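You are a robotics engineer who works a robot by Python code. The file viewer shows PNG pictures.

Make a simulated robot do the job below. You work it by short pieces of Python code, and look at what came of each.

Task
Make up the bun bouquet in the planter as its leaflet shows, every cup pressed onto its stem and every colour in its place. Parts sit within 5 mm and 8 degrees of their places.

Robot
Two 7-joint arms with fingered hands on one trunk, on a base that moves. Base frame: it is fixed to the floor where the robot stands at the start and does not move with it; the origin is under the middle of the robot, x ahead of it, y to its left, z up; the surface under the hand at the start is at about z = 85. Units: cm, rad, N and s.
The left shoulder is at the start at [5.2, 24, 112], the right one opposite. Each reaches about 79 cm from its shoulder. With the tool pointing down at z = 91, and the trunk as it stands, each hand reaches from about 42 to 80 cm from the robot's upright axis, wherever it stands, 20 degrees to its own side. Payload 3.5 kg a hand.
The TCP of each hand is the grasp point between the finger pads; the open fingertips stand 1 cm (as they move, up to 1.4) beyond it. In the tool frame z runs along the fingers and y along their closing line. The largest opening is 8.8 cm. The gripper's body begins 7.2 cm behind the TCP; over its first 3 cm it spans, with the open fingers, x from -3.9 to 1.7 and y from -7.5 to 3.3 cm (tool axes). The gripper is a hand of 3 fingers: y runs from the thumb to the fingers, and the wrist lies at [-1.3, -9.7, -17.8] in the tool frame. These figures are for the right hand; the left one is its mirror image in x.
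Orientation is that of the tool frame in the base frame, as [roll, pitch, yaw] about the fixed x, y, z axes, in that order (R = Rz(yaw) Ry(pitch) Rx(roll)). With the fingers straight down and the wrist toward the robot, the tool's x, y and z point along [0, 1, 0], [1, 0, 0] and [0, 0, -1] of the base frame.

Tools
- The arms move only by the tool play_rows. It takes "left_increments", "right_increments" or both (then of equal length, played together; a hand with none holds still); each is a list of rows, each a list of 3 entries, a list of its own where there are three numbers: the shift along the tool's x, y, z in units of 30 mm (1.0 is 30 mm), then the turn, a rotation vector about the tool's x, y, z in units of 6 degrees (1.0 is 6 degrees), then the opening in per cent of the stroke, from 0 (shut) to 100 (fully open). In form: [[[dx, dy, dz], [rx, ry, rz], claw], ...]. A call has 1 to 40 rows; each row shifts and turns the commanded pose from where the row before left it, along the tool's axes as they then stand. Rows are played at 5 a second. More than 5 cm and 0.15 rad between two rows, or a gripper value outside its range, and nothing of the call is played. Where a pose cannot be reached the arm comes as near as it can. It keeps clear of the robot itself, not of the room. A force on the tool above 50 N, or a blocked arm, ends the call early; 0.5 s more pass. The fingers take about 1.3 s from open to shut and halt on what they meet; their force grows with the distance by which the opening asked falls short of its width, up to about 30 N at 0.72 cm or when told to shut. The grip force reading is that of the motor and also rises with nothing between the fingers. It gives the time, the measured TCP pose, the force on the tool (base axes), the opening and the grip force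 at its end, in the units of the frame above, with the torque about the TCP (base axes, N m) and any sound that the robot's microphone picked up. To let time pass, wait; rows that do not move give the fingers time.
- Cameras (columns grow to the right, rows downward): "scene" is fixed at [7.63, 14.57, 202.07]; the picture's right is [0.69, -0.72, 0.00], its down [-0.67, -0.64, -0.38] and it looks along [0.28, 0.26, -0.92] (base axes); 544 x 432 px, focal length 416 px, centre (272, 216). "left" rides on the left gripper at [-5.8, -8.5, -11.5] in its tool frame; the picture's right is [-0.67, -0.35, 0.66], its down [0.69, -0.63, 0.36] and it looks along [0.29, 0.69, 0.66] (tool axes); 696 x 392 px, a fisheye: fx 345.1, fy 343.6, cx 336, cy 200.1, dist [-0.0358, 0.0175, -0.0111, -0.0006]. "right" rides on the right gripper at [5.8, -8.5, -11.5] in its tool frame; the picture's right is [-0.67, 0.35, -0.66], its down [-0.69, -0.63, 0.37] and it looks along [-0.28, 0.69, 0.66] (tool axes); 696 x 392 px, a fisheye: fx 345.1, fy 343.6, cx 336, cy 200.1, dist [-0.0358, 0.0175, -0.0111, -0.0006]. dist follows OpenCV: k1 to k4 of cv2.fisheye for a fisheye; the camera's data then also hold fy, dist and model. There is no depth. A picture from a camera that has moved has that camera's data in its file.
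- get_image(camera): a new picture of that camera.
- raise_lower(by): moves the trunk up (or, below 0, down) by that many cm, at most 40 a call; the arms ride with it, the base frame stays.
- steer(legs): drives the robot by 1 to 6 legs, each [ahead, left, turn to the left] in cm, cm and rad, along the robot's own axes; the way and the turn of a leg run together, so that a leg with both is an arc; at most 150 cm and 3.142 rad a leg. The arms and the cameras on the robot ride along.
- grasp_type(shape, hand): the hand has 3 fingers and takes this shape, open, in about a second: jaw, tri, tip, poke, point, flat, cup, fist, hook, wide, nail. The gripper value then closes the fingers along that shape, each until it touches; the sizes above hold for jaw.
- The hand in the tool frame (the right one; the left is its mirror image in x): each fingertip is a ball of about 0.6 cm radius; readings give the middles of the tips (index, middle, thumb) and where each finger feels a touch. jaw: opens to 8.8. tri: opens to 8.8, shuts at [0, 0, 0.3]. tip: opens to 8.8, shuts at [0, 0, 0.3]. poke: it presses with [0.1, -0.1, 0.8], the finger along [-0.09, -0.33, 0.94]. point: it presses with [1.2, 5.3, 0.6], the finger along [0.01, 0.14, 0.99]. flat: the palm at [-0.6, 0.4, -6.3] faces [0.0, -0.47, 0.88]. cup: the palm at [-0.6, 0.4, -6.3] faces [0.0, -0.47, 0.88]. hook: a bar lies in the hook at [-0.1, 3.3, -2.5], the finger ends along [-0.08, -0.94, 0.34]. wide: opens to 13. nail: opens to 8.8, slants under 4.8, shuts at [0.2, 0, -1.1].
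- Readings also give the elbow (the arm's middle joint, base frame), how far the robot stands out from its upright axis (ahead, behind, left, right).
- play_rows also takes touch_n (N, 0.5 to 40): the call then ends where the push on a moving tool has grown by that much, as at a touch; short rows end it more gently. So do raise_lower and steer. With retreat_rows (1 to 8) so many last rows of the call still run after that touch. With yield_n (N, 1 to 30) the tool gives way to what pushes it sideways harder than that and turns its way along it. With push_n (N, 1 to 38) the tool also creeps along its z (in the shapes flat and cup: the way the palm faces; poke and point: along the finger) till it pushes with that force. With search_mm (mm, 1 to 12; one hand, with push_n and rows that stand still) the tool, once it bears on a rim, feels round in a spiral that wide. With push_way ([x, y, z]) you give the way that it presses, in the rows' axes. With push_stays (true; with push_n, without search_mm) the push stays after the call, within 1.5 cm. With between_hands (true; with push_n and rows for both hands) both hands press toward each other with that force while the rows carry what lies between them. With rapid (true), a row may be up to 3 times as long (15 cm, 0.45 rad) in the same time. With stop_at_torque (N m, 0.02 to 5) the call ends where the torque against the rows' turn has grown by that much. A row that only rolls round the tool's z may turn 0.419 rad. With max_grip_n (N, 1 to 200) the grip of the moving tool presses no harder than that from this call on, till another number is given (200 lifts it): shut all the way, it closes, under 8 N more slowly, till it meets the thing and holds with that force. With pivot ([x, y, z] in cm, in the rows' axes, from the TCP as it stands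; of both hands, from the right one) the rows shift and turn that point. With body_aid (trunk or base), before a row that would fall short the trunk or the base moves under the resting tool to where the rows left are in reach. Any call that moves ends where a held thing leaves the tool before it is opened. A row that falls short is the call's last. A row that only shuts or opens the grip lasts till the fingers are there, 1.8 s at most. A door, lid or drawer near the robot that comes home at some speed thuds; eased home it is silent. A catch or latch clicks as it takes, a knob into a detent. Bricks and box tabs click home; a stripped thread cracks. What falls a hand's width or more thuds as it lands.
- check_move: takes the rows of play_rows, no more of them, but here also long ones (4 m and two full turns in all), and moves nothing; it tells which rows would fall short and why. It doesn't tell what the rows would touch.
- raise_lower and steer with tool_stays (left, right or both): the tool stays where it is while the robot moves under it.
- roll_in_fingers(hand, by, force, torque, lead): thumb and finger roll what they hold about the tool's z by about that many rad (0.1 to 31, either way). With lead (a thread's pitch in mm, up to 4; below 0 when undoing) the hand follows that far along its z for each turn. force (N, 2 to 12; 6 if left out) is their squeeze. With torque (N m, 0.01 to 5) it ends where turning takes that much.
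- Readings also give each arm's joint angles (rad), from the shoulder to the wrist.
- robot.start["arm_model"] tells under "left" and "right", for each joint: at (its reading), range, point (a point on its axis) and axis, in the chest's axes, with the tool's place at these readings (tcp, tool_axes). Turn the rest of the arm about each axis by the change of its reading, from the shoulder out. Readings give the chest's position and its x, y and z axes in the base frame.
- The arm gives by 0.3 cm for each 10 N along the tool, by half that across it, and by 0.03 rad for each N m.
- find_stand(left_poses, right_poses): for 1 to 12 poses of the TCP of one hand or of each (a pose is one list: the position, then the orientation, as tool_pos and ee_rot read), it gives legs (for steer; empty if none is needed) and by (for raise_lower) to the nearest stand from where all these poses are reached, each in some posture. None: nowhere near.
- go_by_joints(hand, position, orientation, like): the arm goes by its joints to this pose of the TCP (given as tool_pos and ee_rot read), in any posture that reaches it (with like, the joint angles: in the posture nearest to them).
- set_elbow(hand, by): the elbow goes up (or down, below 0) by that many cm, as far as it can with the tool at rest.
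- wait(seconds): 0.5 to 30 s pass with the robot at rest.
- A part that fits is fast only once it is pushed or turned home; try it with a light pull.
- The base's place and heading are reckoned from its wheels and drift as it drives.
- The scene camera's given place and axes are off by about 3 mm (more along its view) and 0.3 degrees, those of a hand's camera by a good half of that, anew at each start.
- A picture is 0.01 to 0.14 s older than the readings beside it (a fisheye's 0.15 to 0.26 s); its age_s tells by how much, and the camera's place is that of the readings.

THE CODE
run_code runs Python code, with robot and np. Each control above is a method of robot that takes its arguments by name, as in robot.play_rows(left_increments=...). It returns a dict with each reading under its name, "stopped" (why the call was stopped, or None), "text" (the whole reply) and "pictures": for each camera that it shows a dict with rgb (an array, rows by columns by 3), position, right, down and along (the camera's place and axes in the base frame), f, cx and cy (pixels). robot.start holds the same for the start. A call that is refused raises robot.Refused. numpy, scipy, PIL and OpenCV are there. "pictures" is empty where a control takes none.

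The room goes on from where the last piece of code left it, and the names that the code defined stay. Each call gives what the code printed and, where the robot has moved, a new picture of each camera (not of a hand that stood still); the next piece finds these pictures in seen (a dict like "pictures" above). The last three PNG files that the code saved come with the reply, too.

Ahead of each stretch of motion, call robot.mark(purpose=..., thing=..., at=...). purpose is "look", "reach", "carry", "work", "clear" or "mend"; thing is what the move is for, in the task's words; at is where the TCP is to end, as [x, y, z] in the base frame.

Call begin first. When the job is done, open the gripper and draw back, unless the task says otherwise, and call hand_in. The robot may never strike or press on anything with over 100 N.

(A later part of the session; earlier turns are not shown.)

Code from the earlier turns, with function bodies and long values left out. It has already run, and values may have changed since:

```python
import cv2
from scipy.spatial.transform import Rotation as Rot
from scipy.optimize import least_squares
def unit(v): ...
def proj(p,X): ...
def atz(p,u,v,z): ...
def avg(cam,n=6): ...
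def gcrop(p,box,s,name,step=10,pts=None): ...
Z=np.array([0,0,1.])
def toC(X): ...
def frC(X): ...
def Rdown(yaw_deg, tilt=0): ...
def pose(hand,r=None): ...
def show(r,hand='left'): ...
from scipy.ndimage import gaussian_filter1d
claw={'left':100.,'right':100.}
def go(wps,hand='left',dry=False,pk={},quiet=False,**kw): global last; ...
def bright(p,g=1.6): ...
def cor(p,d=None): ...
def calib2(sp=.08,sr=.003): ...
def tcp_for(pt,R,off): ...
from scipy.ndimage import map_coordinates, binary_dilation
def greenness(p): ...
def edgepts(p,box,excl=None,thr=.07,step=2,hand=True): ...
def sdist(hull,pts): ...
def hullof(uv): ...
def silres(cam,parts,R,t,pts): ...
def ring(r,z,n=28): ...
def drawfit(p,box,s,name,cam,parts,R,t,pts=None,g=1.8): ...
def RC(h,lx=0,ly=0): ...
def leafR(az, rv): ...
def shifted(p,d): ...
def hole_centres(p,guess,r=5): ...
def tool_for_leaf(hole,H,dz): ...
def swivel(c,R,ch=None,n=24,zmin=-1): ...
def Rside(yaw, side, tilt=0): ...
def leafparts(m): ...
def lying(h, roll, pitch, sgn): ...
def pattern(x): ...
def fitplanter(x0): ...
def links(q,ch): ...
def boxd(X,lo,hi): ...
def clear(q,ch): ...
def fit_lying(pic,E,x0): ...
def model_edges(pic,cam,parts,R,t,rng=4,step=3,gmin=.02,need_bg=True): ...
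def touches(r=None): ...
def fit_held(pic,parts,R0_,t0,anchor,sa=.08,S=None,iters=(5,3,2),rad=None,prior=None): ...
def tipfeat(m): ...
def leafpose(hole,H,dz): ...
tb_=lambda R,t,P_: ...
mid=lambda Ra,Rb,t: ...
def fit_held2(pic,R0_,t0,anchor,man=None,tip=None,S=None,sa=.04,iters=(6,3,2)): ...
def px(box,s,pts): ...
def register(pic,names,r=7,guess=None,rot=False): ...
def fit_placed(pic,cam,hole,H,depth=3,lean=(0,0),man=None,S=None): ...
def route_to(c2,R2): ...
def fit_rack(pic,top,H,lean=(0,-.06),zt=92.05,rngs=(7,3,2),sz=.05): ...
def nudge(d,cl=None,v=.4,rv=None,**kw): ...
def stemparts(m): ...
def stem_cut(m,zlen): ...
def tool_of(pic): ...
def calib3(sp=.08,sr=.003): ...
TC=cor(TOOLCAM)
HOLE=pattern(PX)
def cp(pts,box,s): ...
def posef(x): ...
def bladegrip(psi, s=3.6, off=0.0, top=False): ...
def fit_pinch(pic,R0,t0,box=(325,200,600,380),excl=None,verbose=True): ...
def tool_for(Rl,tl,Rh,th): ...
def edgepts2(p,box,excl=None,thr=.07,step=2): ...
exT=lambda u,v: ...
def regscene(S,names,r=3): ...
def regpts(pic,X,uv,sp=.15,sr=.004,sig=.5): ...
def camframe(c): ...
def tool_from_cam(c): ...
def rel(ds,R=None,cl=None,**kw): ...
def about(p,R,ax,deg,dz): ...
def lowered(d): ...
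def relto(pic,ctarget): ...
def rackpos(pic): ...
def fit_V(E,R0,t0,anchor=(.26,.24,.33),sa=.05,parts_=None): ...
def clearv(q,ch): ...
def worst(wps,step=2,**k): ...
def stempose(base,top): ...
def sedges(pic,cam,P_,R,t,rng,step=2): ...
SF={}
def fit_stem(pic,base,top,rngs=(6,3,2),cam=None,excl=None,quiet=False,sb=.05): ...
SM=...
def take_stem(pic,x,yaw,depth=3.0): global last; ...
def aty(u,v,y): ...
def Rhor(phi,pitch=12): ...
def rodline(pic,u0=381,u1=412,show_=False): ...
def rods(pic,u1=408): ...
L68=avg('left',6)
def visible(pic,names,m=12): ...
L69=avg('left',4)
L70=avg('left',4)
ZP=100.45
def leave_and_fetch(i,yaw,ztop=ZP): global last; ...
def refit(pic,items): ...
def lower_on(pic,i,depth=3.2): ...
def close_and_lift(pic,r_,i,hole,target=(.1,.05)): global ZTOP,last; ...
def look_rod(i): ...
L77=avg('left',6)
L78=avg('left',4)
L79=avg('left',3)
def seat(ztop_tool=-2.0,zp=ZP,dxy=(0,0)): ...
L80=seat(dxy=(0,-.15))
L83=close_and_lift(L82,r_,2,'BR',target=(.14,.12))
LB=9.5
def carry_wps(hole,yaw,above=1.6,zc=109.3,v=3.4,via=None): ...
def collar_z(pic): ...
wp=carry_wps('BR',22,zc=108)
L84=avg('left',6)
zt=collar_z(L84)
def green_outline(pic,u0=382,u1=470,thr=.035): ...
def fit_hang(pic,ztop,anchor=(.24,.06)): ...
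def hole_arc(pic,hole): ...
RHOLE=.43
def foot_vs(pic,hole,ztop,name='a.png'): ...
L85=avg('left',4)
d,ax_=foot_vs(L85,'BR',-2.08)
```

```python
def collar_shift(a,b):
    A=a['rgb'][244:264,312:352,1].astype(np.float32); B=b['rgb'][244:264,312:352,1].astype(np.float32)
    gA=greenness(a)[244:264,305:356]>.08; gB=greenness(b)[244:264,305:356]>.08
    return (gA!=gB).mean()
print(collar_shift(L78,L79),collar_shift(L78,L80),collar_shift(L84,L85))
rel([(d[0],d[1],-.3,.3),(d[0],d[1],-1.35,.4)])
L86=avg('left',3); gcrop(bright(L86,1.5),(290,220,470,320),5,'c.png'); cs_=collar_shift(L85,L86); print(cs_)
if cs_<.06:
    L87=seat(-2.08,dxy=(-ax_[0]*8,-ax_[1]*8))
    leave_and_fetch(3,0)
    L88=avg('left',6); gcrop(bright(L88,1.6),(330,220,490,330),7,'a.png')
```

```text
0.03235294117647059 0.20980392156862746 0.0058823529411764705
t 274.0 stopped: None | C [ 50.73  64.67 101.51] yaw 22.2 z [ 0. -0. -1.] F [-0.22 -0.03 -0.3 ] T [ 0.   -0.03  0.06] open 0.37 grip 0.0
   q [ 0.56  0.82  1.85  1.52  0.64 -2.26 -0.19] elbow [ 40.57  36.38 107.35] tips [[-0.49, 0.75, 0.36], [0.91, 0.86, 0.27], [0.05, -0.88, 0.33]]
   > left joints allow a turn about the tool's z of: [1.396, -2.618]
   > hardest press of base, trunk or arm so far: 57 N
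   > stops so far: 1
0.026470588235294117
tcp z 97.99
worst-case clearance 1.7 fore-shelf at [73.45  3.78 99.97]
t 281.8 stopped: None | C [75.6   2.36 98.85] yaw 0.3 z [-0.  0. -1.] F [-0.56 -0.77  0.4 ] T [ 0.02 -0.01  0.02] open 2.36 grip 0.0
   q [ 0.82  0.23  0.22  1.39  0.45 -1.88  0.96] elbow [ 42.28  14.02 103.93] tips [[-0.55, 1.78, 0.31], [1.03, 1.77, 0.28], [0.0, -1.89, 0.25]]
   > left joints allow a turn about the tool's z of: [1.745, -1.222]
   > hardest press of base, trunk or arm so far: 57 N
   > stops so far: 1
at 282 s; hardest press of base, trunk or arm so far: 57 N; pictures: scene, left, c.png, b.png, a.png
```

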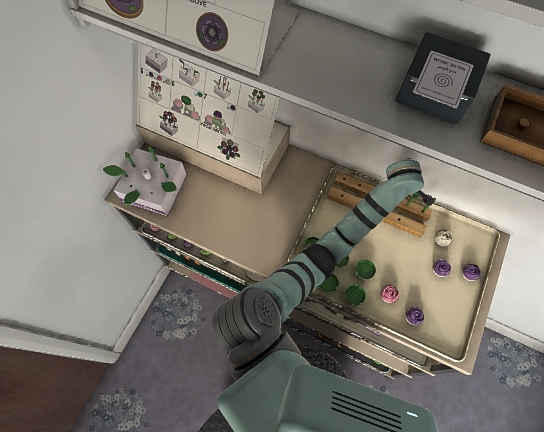

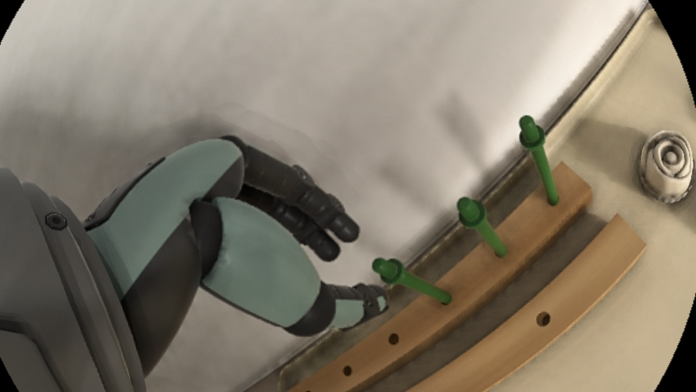

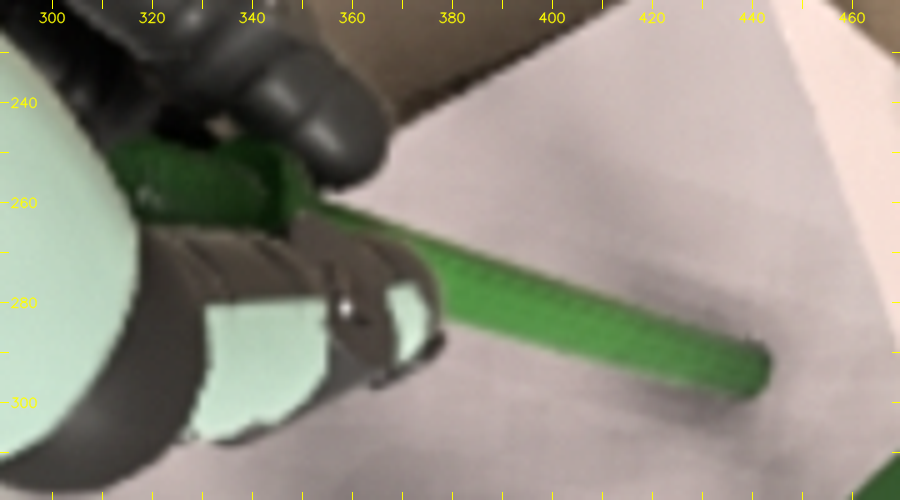

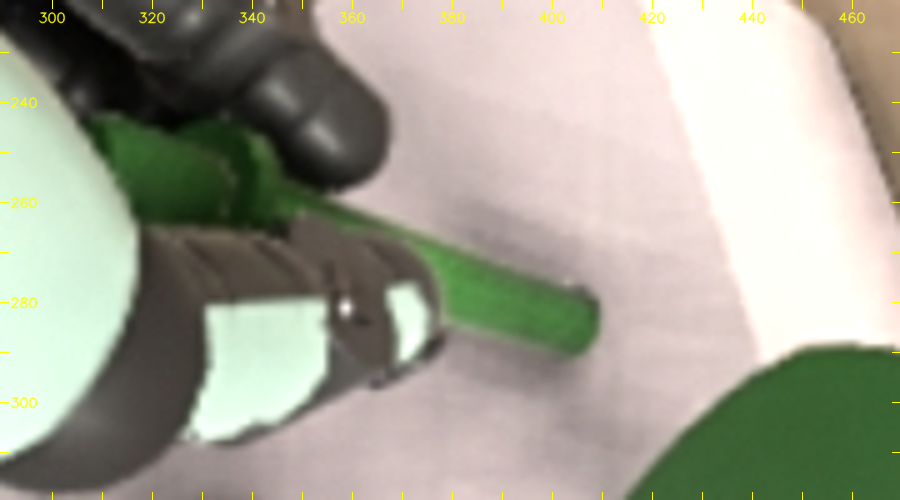

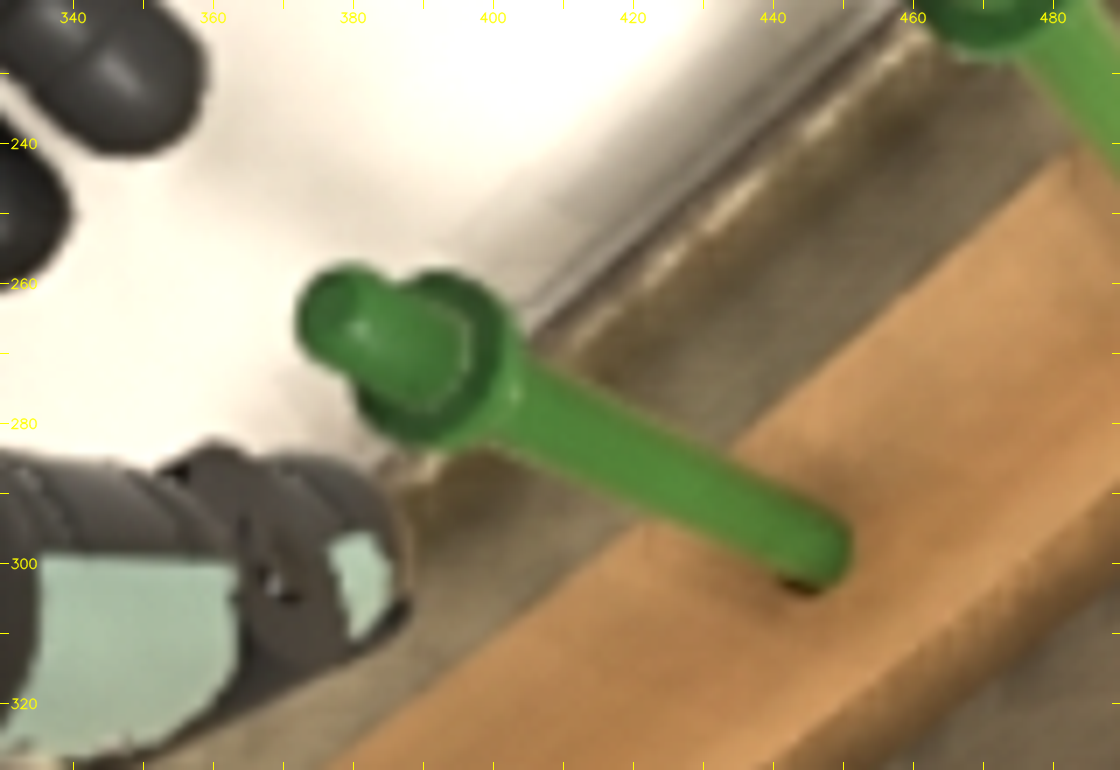

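```python
refit(L88,[(3,(445.3,298.3),(392,270)),(4,(500,251),(472,213)),(5,(552,200),(532,135))])
def lower_over(pic,i,depth=3.0):
    x=SF[i]; Rl,tl=stempose(x[:2],x[2:]); pt=toC(tl-Rl[:,2]*depth); Rk=pose('left')[1]; V=[.25,.1,.33]
    ct=relto(pic,tcp_for(pt,Rk,V)); top=relto(pic,tcp_for(toC(tl),Rk,V)); ce=relto(pic,tcp_for(np.r_[x[:2],pt[2]],Rk,[-.12,.08,.33]))
    print('push over by',ce-ct)
    go([(top+[0,0,.9],Rk,28,1.2),(ct+[0,0,.5],Rk,22,1.2),(ct,Rk,12,.5),(ce,Rk,8,.22)],pk=dict(blend=.8),max_grip_n=1)
    return look_rod(i)
L89,r_=lower_over(L88,3)
```

```text
base [75.39  2.25] top [75.8   1.92] n 79 rms 0.99
base [75.36 -2.7 ] top [75.03 -3.14] n 48 rms 1.13
base [75.3  -7.62] top [75.75 -8.  ] n 88 rms 1.11
push over by [-0.25  0.59  0.  ]
t 284.3 stopped: None | C [75.24  2.7  94.22] yaw 0.3 z [ 0.  0. -1.] F [-0.26  0.19  0.1 ] T [-0.01  0.01 -0.02] open 0.65 grip 0.1
   q [ 0.74  0.23  0.17  1.34  0.41 -1.74  0.95] elbow [ 41.25  15.7  101.89] tips [[-0.55, 0.99, 0.37], [0.85, 0.98, 0.43], [-0.09, -1.03, 0.31]]
   > left joints allow a turn about the tool's z of: [1.571, -1.222]
   > hardest press of base, trunk or arm so far: 57 N
   > stops so far: 1
base [75.04  2.21] top [74.99  1.8 ] n 50 rms 1.28
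rod in tool [-0.51 -0.13  0.33] hole in tool [-0.26 -0.09  5.97] top in tool z -2.64
s at tips -0.36, at z=8 -0.18
at 284 s; hardest press of base, trunk or arm so far: 57 N; pictures: scene, left, a.png
```

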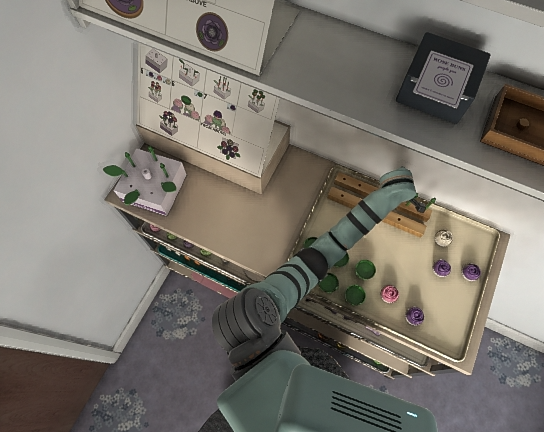

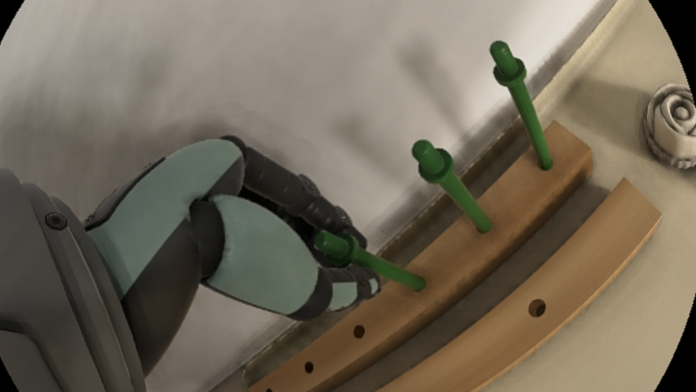

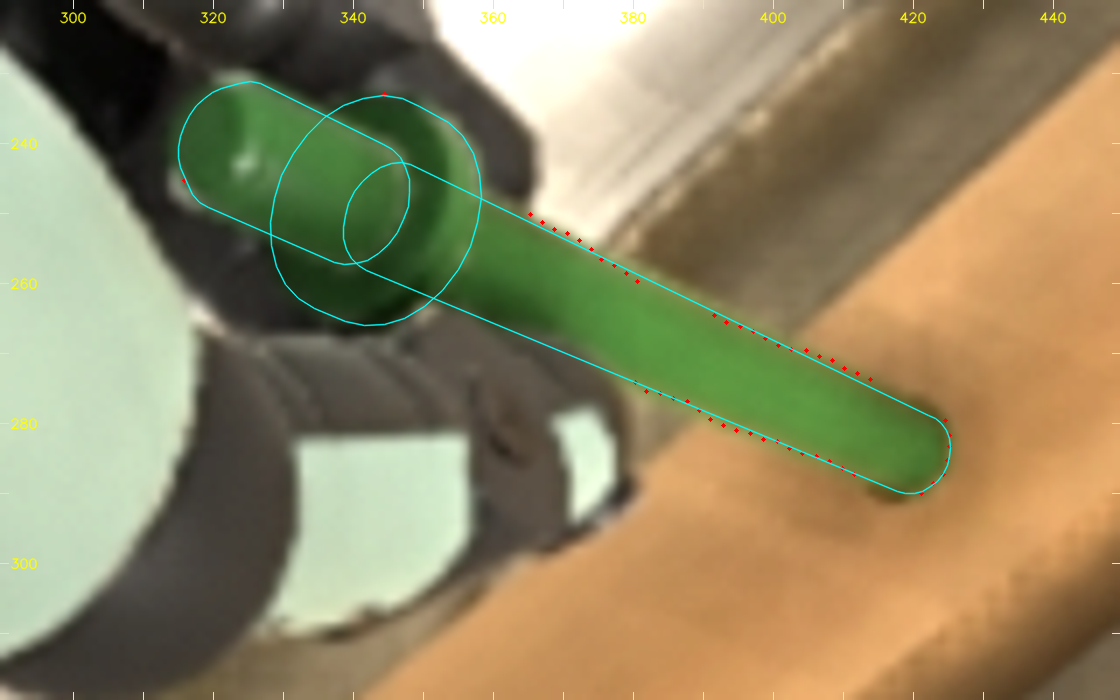

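```python
robot.mark(purpose='mend',thing='stem 4: centre the cage on its rod',at=[float(v) for v in pose('left')[0]+pose('left')[1]@np.array([-.7,-.2,0])])
d=np.r_[r_[:2]-[.2,.05],0.]
last=robot.play_rows(left_increments=[[list(d*[.2,.6,0]/3),[0,0,0],12],[list(d*[.4,.4,0]/3),[0,0,0],12],[list(d*[.4,0,0]/3),[0,0,0],12],[[0,0,0],[0,0,0],12]]); claw['left']=12
L90,r_=look_rod(3)
```

```text
base [75.22  2.26] top [74.81  1.67] n 45 rms 0.92
rod in tool [-0.1  -0.21  0.33] hole in tool [0.26 0.07 5.97] top in tool z -2.65
s at tips -0.02, at z=8 0.31
at 285 s; hardest press of base, trunk or arm so far: 57 N; pictures: scene, left, a.png
```

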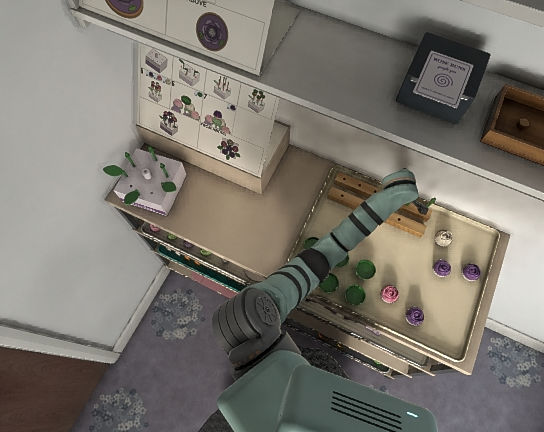

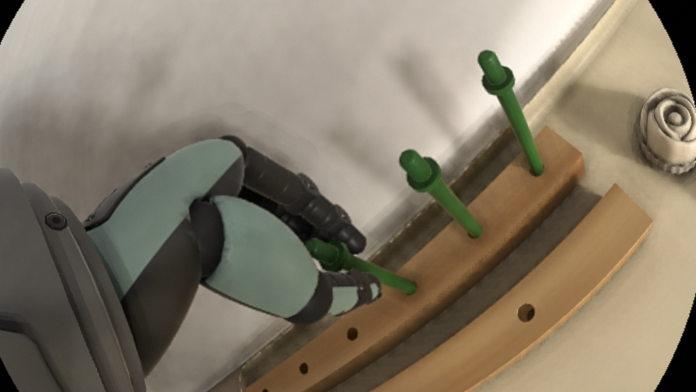

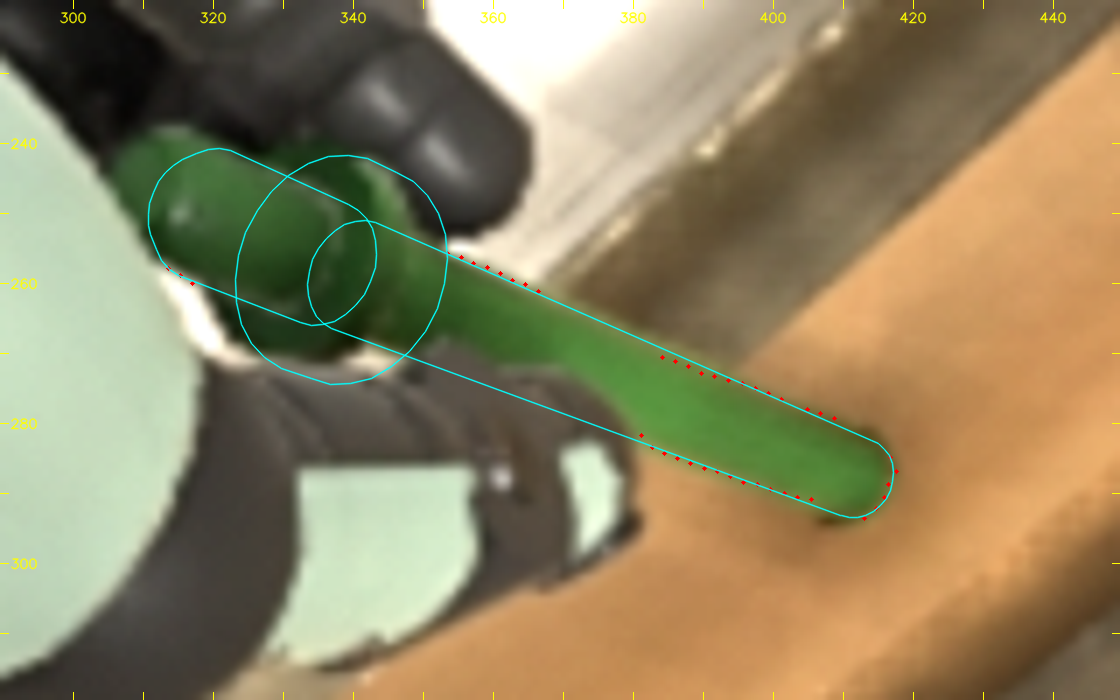

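```python
def close_and_lift(pic,r_,i,hole,target=(.1,.05),cl=5.):
    global last, ZTOP
    d=np.r_[np.array(r_[:2])-target,0]
    if np.linalg.norm(d)<.07: d*=0
    c0=claw['left']; rows=[[list(d/3),[0,0,0],c0],[[0,0,0],[0,0,0],c0],[[0,0,0],[0,0,0],cl],[[0,0,0],[0,0,0],cl]]
    last=robot.play_rows(left_increments=rows,max_grip_n=1); claw['left']=cl; show(last)
    q=avg('left',3); a,b=rods(q,402)
    if not -.12<a<.3: gcrop(bright(q,1.8),(290,220,470,320),6.5,'a.png'); print('NOT CENTRED'); return None
    robot.mark(purpose='carry',thing='stem %d to the planter'%(i+1),at=[float(v) for v in frC(HOLE[hole]+[0,0,11])])
    rel([(0,0,1.,.5),(0,0,3.,.8)])
    q=avg('left',4); rods(q,425); gcrop(bright(q,1.8),(290,220,470,320),6.5,'a.png'); return q
L91=close_and_lift(L90,[.05,.08],3,'FL',target=(.19,.08))
```

```text
t 286.6 stopped: None | C [75.2   1.81 94.33] yaw 0.3 z [-0.  0. -1.] F [-1.18  0.9  -0.5 ] T [-0.   -0.01 -0.02] open 0.37 grip 0.1
   q [ 0.75  0.22  0.17  1.34  0.4  -1.74  0.96] elbow [ 40.94  15.2  102.14] tips [[-0.58, 0.82, 0.38], [0.87, 0.91, 0.29], [-0.02, -0.86, 0.26]]
   > left joints allow a turn about the tool's z of: [1.571, -1.222]
   > hardest press of base, trunk or arm so far: 57 N
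   > stops so far: 1
s at tips 0.23, at z=8 0.49
t 288.2 stopped: None | C [75.11  1.84 97.28] yaw 0.3 z [-0.  0. -1.] F [ 0.23 -0.28  0.9 ] T [ 0.01 -0.03  0.  ] open 0.36 grip 0.1
   q [ 0.8   0.21  0.2   1.37  0.42 -1.83  0.96] elbow [ 41.84  14.05 103.06] tips [[-0.58, 0.82, 0.38], [0.87, 0.91, 0.29], [-0.02, -0.86, 0.26]]
   > left joints allow a turn about the tool's z of: [1.745, -1.222]
   > hardest press of base, trunk or arm so far: 57 N
   > stops so far: 1
s at tips 0.18, at z=8 0.45
at 288 s; hardest press of base, trunk or arm so far: 57 N; pictures: scene, left, a.png
```

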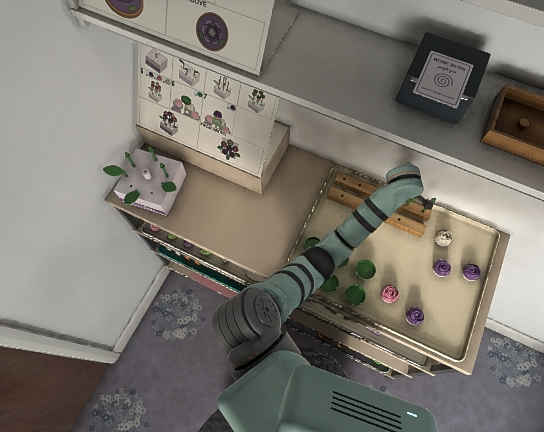

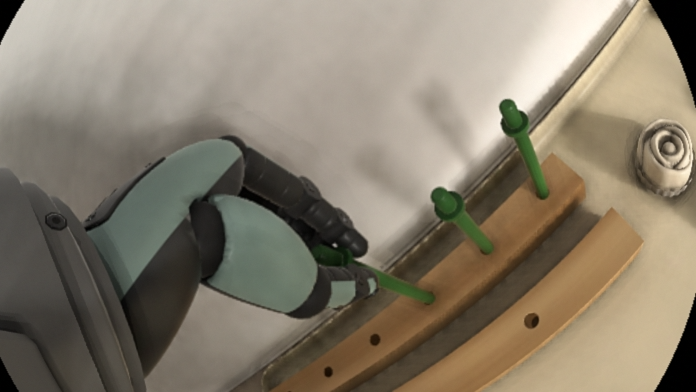

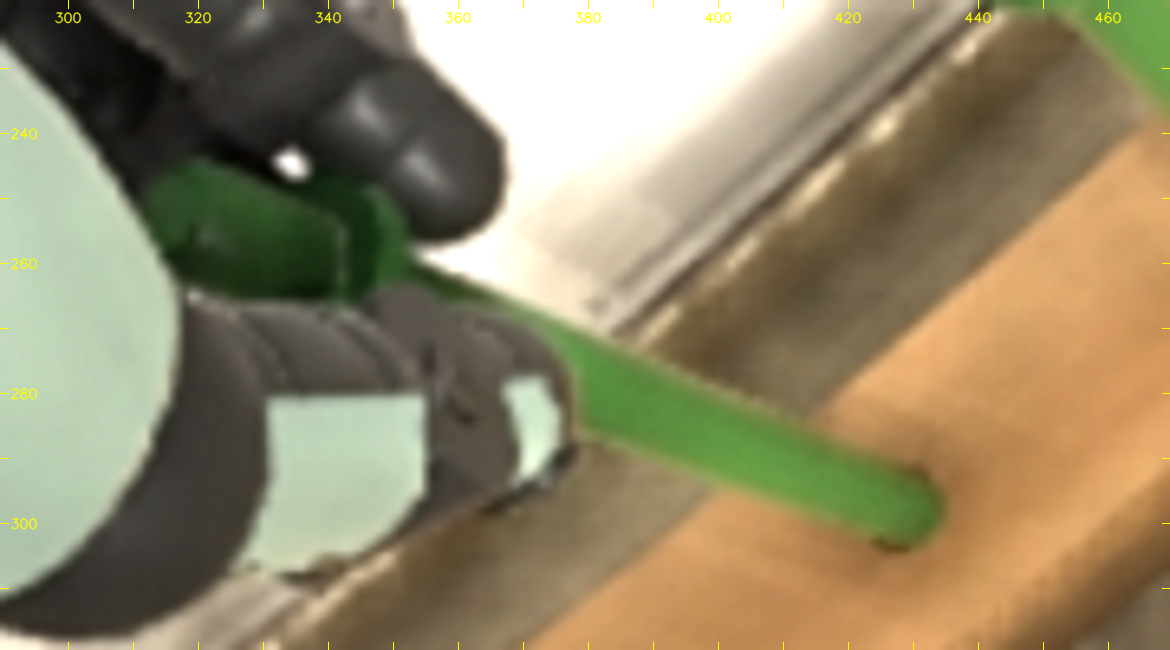

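```python
wp=carry_wps('FL',20,zc=109.3,via=[46.5,53,109.3]); o=worst(wp,blend=1.7)
go(wp,pk=dict(blend=1.7))
L92=avg('left',6); rods(L92,425); gcrop(bright(L92,1.5),(290,220,470,320),6.5,'b.png')
d,ax_=foot_vs(L92,'FL',-2.0)
```

```text
worst-case clearance 1.8 fore-shelf at [74.1   2.53 99.56]
t 295.6 stopped: None | C [ 43.63  72.3  104.22] yaw 19.4 z [-0.    0.01 -1.  ] F [-1.04 -0.3   0.2 ] T [ 0.03 -0.02  0.03] open 0.36 grip 0.1
   q [ 0.54  1.15  2.16  1.25  0.4  -2.23 -0.52] elbow [ 38.85  42.95 114.08] tips [[-0.58, 0.82, 0.38], [0.87, 0.91, 0.29], [-0.02, -0.86, 0.26]]
   > left joints allow a turn about the tool's z of: [0.873, -2.618]
   > hardest press of base, trunk or arm so far: 57 N
   > stops so far: 1
s at tips 1.28, at z=8 -0.51
hole arc n 48 off [ 0.08 -0.12] r 0.425
foot in tool [-0.02  0.11  9.49] tilt [-2.28 -1.69] off [ 0.01 -0.31  0.79] n 186 rms 12.86
foot [43.86 72.34 94.61] to hole [-0.55 -0.07 -1.66] axis [-0.05  0.01  1.  ] tool [ 43.76  72.24 104.1 ] [ 43.63  72.3  104.22]
at 296 s; hardest press of base, trunk or arm so far: 57 N; pictures: scene, left, b.png, a.png
```

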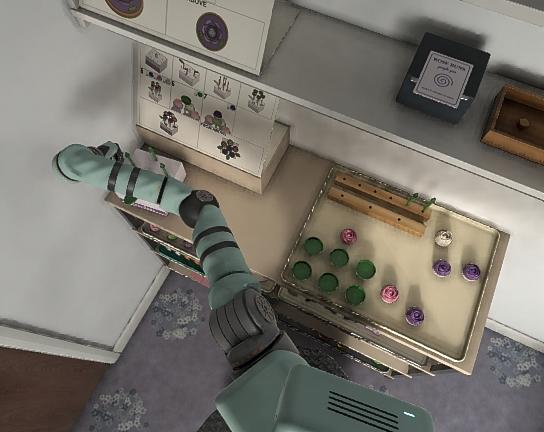

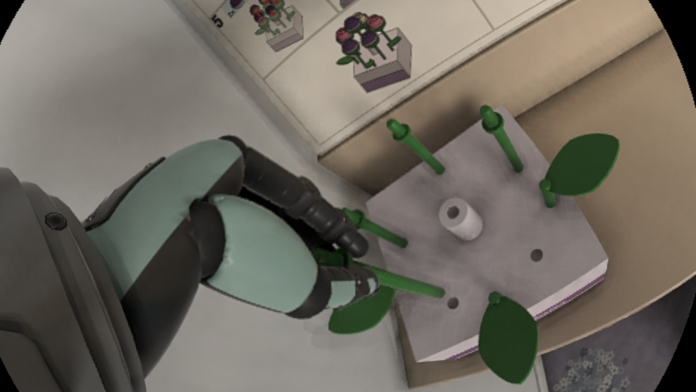

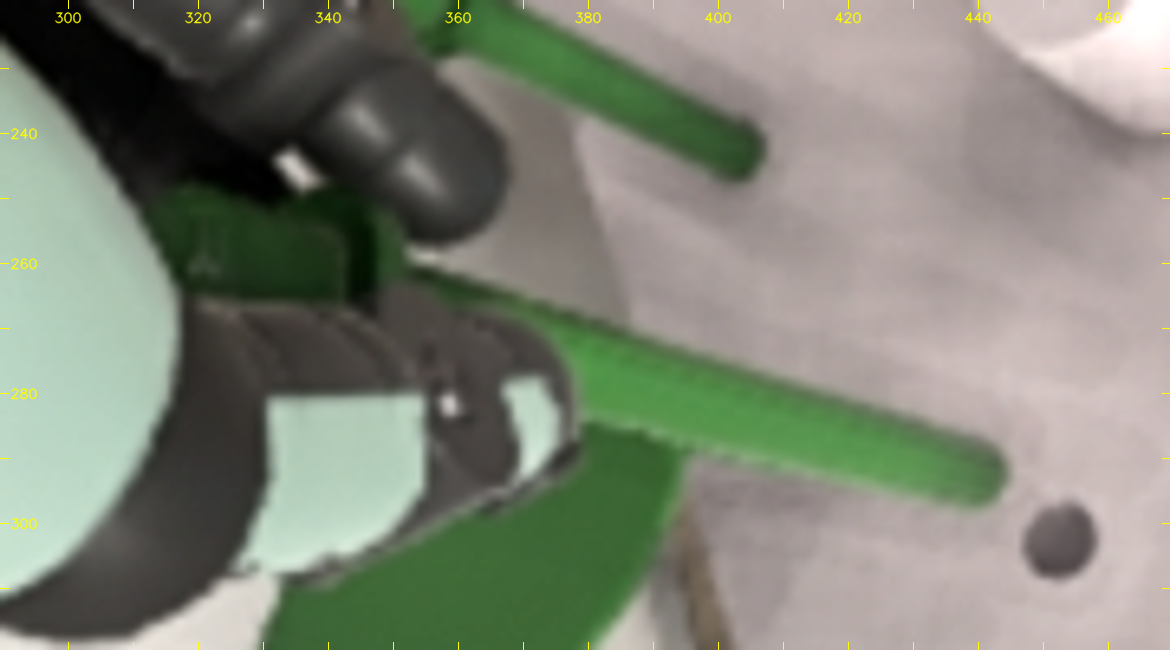

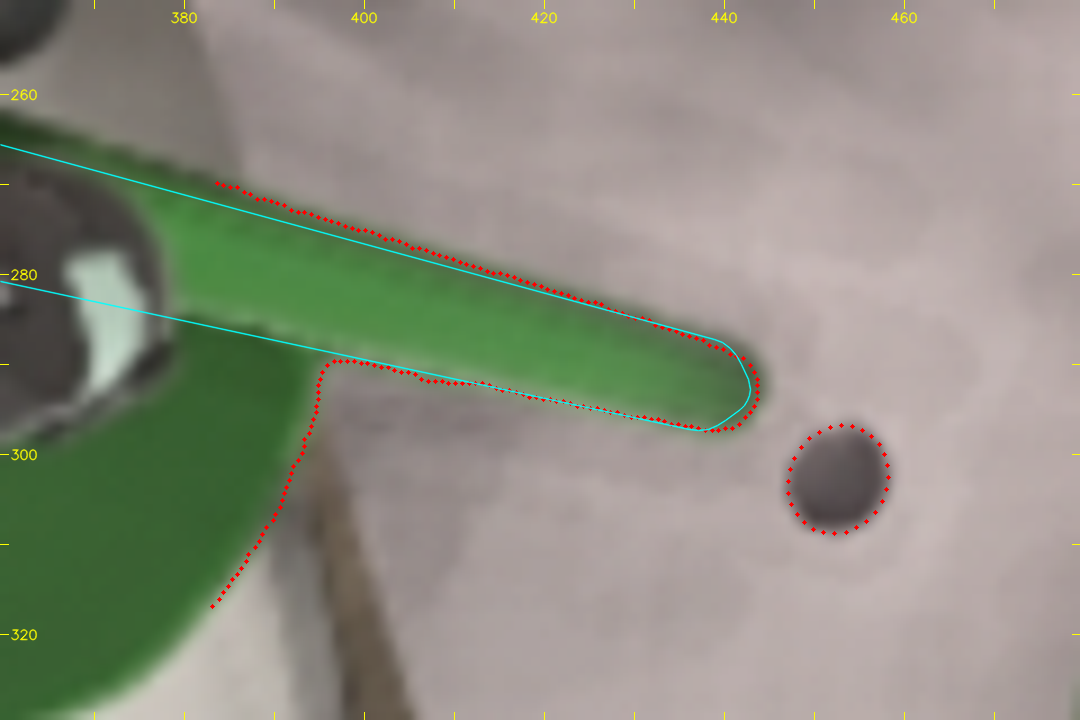

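```python
_go0=green_outline
def green_outline(pic,u0=382,u1=470,thr=.035):
    P_=_go0(pic,u0,u1,thr); mid_=276.5+(P_[:,0]-382)*.3
    return P_[(P_[:,1]<mid_+(np.where(P_[:,0]<400,2,12)))&(P_[:,1]>mid_-14)]
d,ax_=foot_vs(L92,'FL',-2.0)
robot.mark(purpose='work',thing='stem 4 into the front-left hole',at=[float(v) for v in pose('left')[0]-Z*6])
rel([(d[0],d[1],-.6,.4),(d[0],d[1],d[2]+.45,.4)])
L93=avg('left',4); d,ax_=foot_vs(L93,'FL',-2.0)
```

```text
hole arc n 48 off [ 0.08 -0.12] r 0.425
foot in tool [-0.03  0.04  9.49] tilt [-0.21 -1.96] off [ 0.04 -0.05  0.22] n 144 rms 0.86
foot [43.79 72.3  94.6 ] to hole [-0.48 -0.04 -1.65] axis [-0.01  0.02  1.  ] tool [ 43.76  72.24 104.1 ] [ 43.63  72.3  104.22]
t 297.1 stopped: None | C [ 43.28  72.19 103.03] yaw 19.4 z [-0.    0.01 -1.  ] F [-0.32 -0.   -0.4 ] T [-0.01  0.01  0.  ] open 0.36 grip 0.0
   q [ 0.52  1.13  2.19  1.26  0.41 -2.22 -0.55] elbow [ 38.52  42.85 113.49] tips [[-0.58, 0.82, 0.38], [0.87, 0.91, 0.29], [-0.02, -0.86, 0.26]]
   > left joints allow a turn about the tool's z of: [0.873, -2.618]
   > hardest press of base, trunk or arm so far: 57 N
   > stops so far: 1
hole arc n 29 off [-0.03 -0.04] r 0.432
foot in tool [-0.05 -0.03  9.49] tilt [ 0.42 -1.96] off [ 0.03 -0.03 -0.01] n 145 rms 0.62
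foot [43.17 72.14 93.45] to hole [ 0.03  0.2  -0.5 ] axis [-0.    0.03  1.  ] tool [ 43.22  72.13 102.94] [ 43.28  72.19 103.03]
at 297 s; hardest press of base, trunk or arm so far: 57 N; pictures: scene, left, a.png
```

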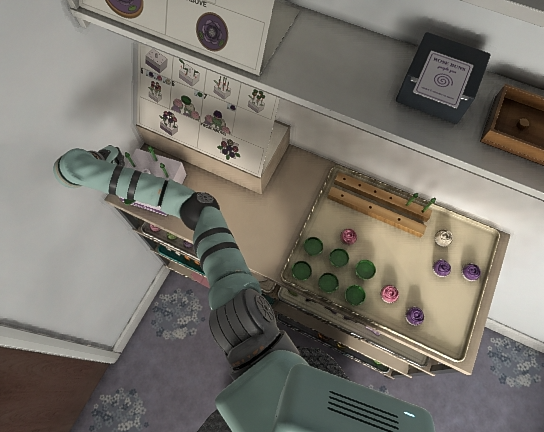

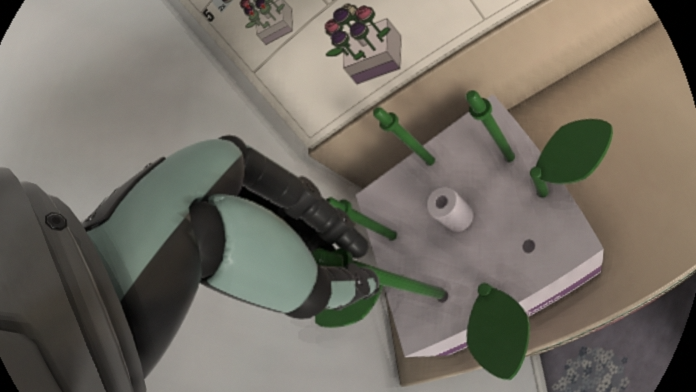

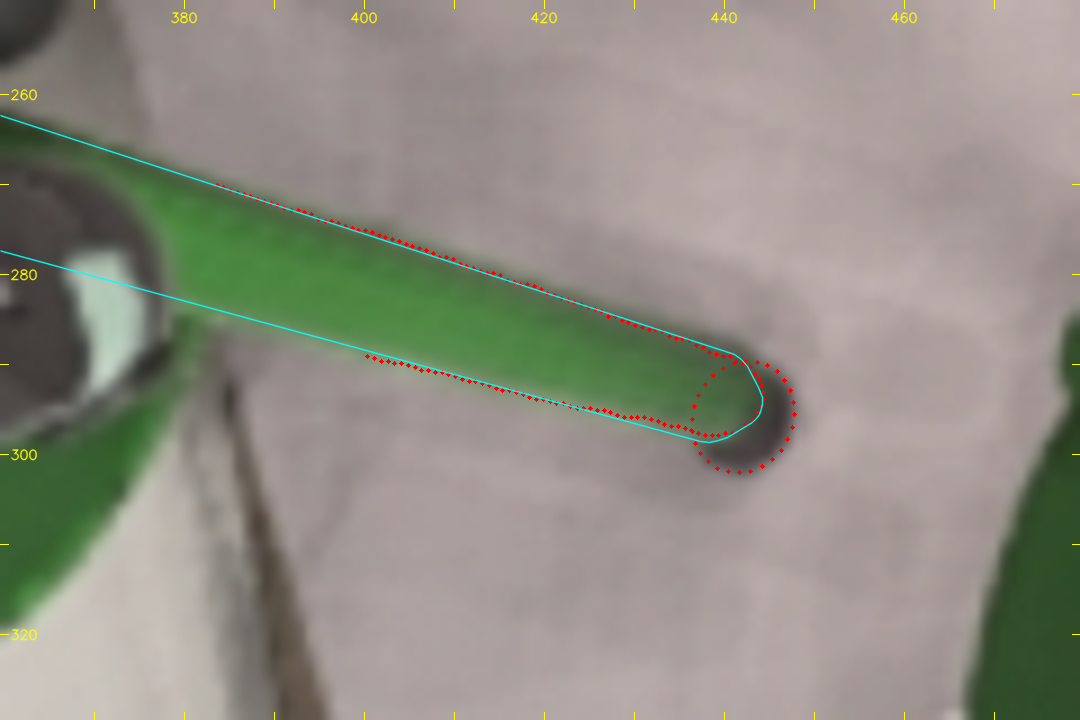

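```python
def insert_and_next(pic,d,ax_,zt,i,yaw,zp=ZP):
    rel([(d[0]*.9,d[1]*.9,-.15,.25),(d[0]*.9,d[1]*.9,d[2]-.85,.4)],quiet=True)
    q=avg('left',3); gcrop(bright(q,1.5),(290,220,470,320),5,'c.png'); cs_=collar_shift(pic,q); print('collar change',cs_)
    if cs_>.07: return None
    seat(zt,zp,dxy=(-ax_[0]*8,-ax_[1]*8))
    if i is None: return q
    leave_and_fetch(i,yaw,zp)
    q=avg('left',6); gcrop(bright(q,1.6),(330,220,490,330),7,'a.png'); return q
L94=insert_and_next(L93,d,ax_,-2.0,4,-3)
```

```text
collar change 0.010784313725490196
tcp z 97.89
worst-case clearance 2.3 fore-shelf at [72.63 -1.47 99.97]
t 307.2 stopped: None | C [74.87 -2.57 99.3 ] yaw -2.7 z [ 0.  0. -1.] F [-0.26  0.19  0.  ] T [-0.   -0.01 -0.04] open 2.24 grip 0.1
   q [ 0.88  0.16  0.18  1.32  0.4  -1.85  0.97] elbow [ 42.17  11.54 104.83] tips [[-0.49, 1.77, 0.33], [0.9, 1.87, 0.38], [0.04, -1.97, 0.33]]
   > left joints allow a turn about the tool's z of: [1.571, -1.222]
   > hardest press of base, trunk or arm so far: 57 N
   > stops so far: 1
at 307 s; hardest press of base, trunk or arm so far: 57 N; pictures: scene, left, c.png, b.png, a.png
```

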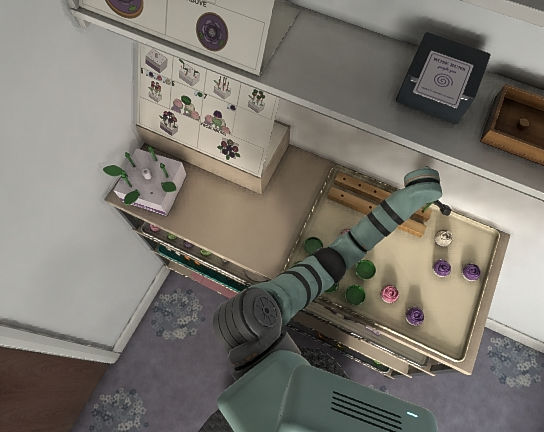

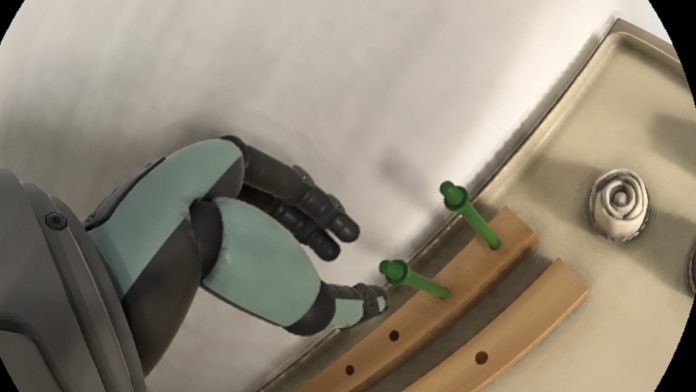

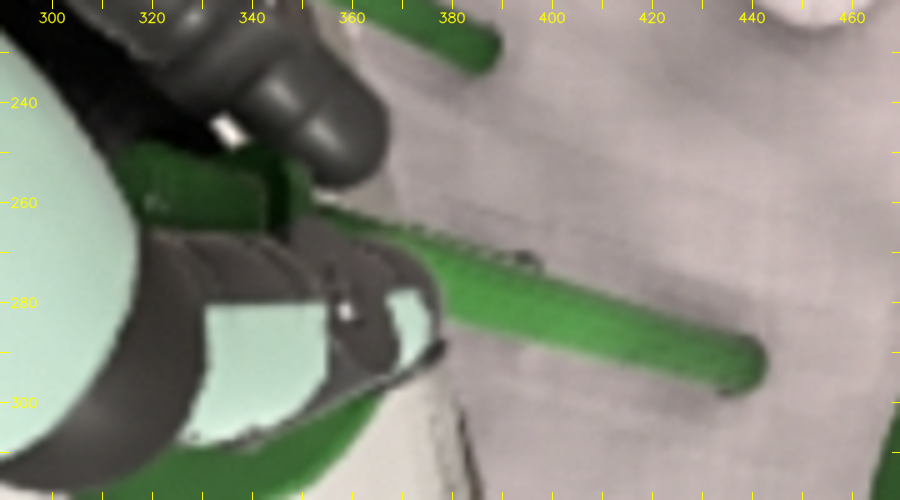

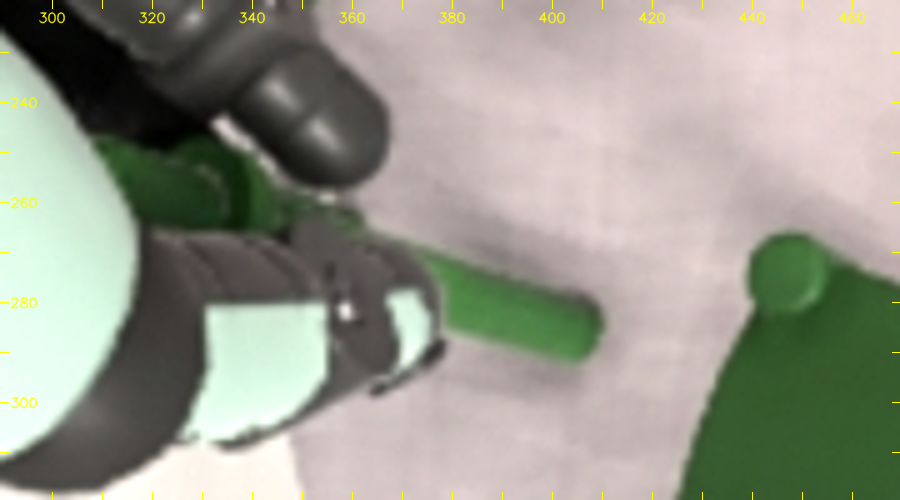

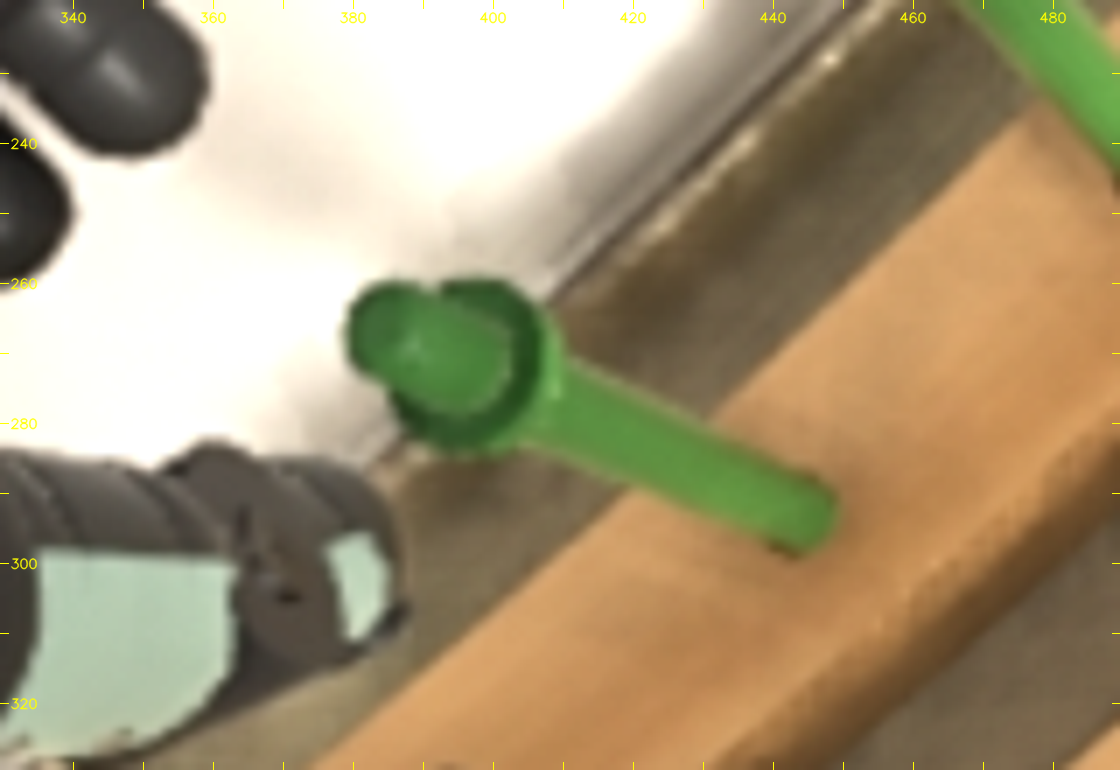

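```python
refit(L94,[(4,(443,293),(397,272)),(5,(494,244),(457,199))])
VOFF=np.array([.31,.13,.33])
L95,r_=lower_on(L94,4,depth=3.0)
```

```text
base [75.33 -2.48] top [75.02 -2.97] n 57 rms 1.00
base [75.31 -7.5 ] top [75.77 -7.86] n 63 rms 1.19
t 308.9 stopped: None | C [74.91 -3.13 94.21] yaw -2.7 z [ 0.  0. -1.] F [ 0.16 -0.16  0.4 ] T [ 0.02  0.   -0.02] open 1.25 grip 0.1
   q [ 0.82  0.21  0.06  1.23  0.4  -1.68  1.01] elbow [ 41.81  13.29 103.69] tips [[-0.44, 1.27, 0.28], [0.9, 1.36, 0.38], [0.07, -1.3, 0.29]]
   > left joints allow a turn about the tool's z of: [1.571, -1.047]
   > hardest press of base, trunk or arm so far: 57 N
   > stops so far: 1
base [75.26 -2.64] top [75.09 -3.12] n 46 rms 1.13
rod in tool [0.27 0.16 0.33] top in tool z -2.70
s at tips 0.06, at z=8 0.51
at 309 s; hardest press of base, trunk or arm so far: 57 N; pictures: scene, left, a.png
```

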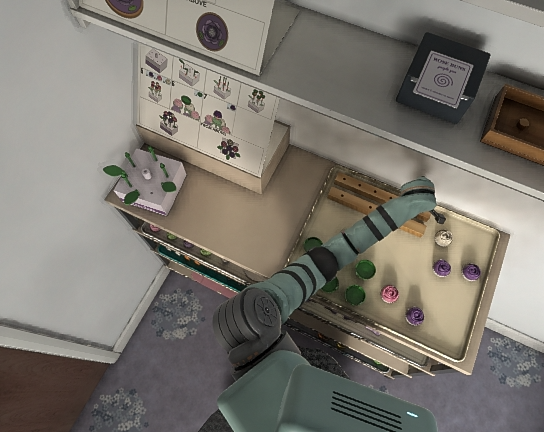

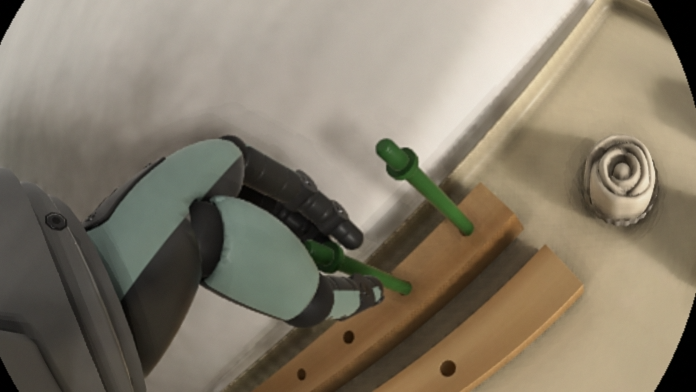

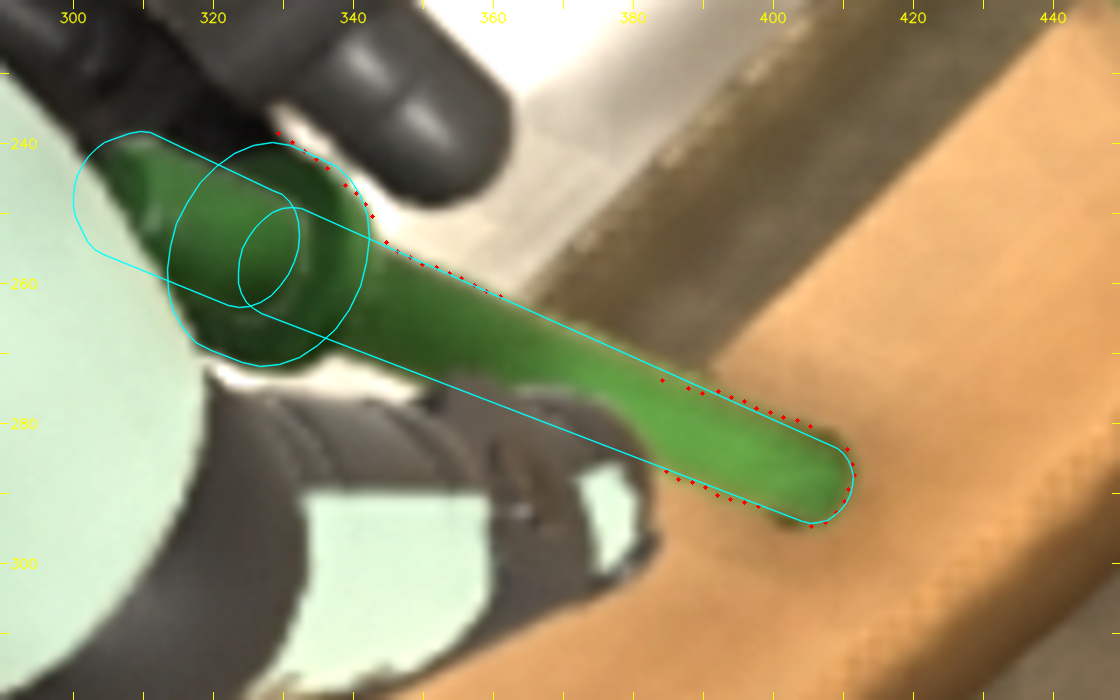

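```python
L96=close_and_lift(L95,[.24,.1],4,'FR',target=(.2,.08))
```

```text
t 310.5 stopped: None | C [74.91 -3.13 94.22] yaw -2.7 z [ 0.  0. -1.] F [1.32 0.53 0.2 ] T [-0.02  0.01  0.03] open 0.62 grip 0.1
   q [ 0.82  0.21  0.06  1.23  0.4  -1.68  1.01] elbow [ 41.81  13.29 103.69] tips [[-0.56, 0.93, 0.26], [0.89, 0.95, 0.28], [-0.13, -0.91, 0.21]]
   > left joints allow a turn about the tool's z of: [1.571, -1.047]
   > hardest press of base, trunk or arm so far: 57 N
   > stops so far: 1
s at tips 0.12, at z=8 0.44
t 312.0 stopped: None | C [74.88 -3.34 97.33] yaw -2.8 z [ 0.  0. -1.] F [ 0.76  0.07 -0.2 ] T [0.01 0.01 0.02] open 0.53 grip 0.0
   q [ 0.85  0.2   0.1   1.28  0.43 -1.78  1.01] elbow [ 42.08  12.69 104.01] tips [[-0.56, 0.93, 0.26], [0.91, 0.79, 0.34], [-0.13, -0.91, 0.21]]
   > left joints allow a turn about the tool's z of: [1.571, -1.047]
   > hardest press of base, trunk or arm so far: 57 N
   > stops so far: 1
s at tips 0.18, at z=8 0.51
at 312 s; hardest press of base, trunk or arm so far: 57 N; pictures: scene, left, a.png
```

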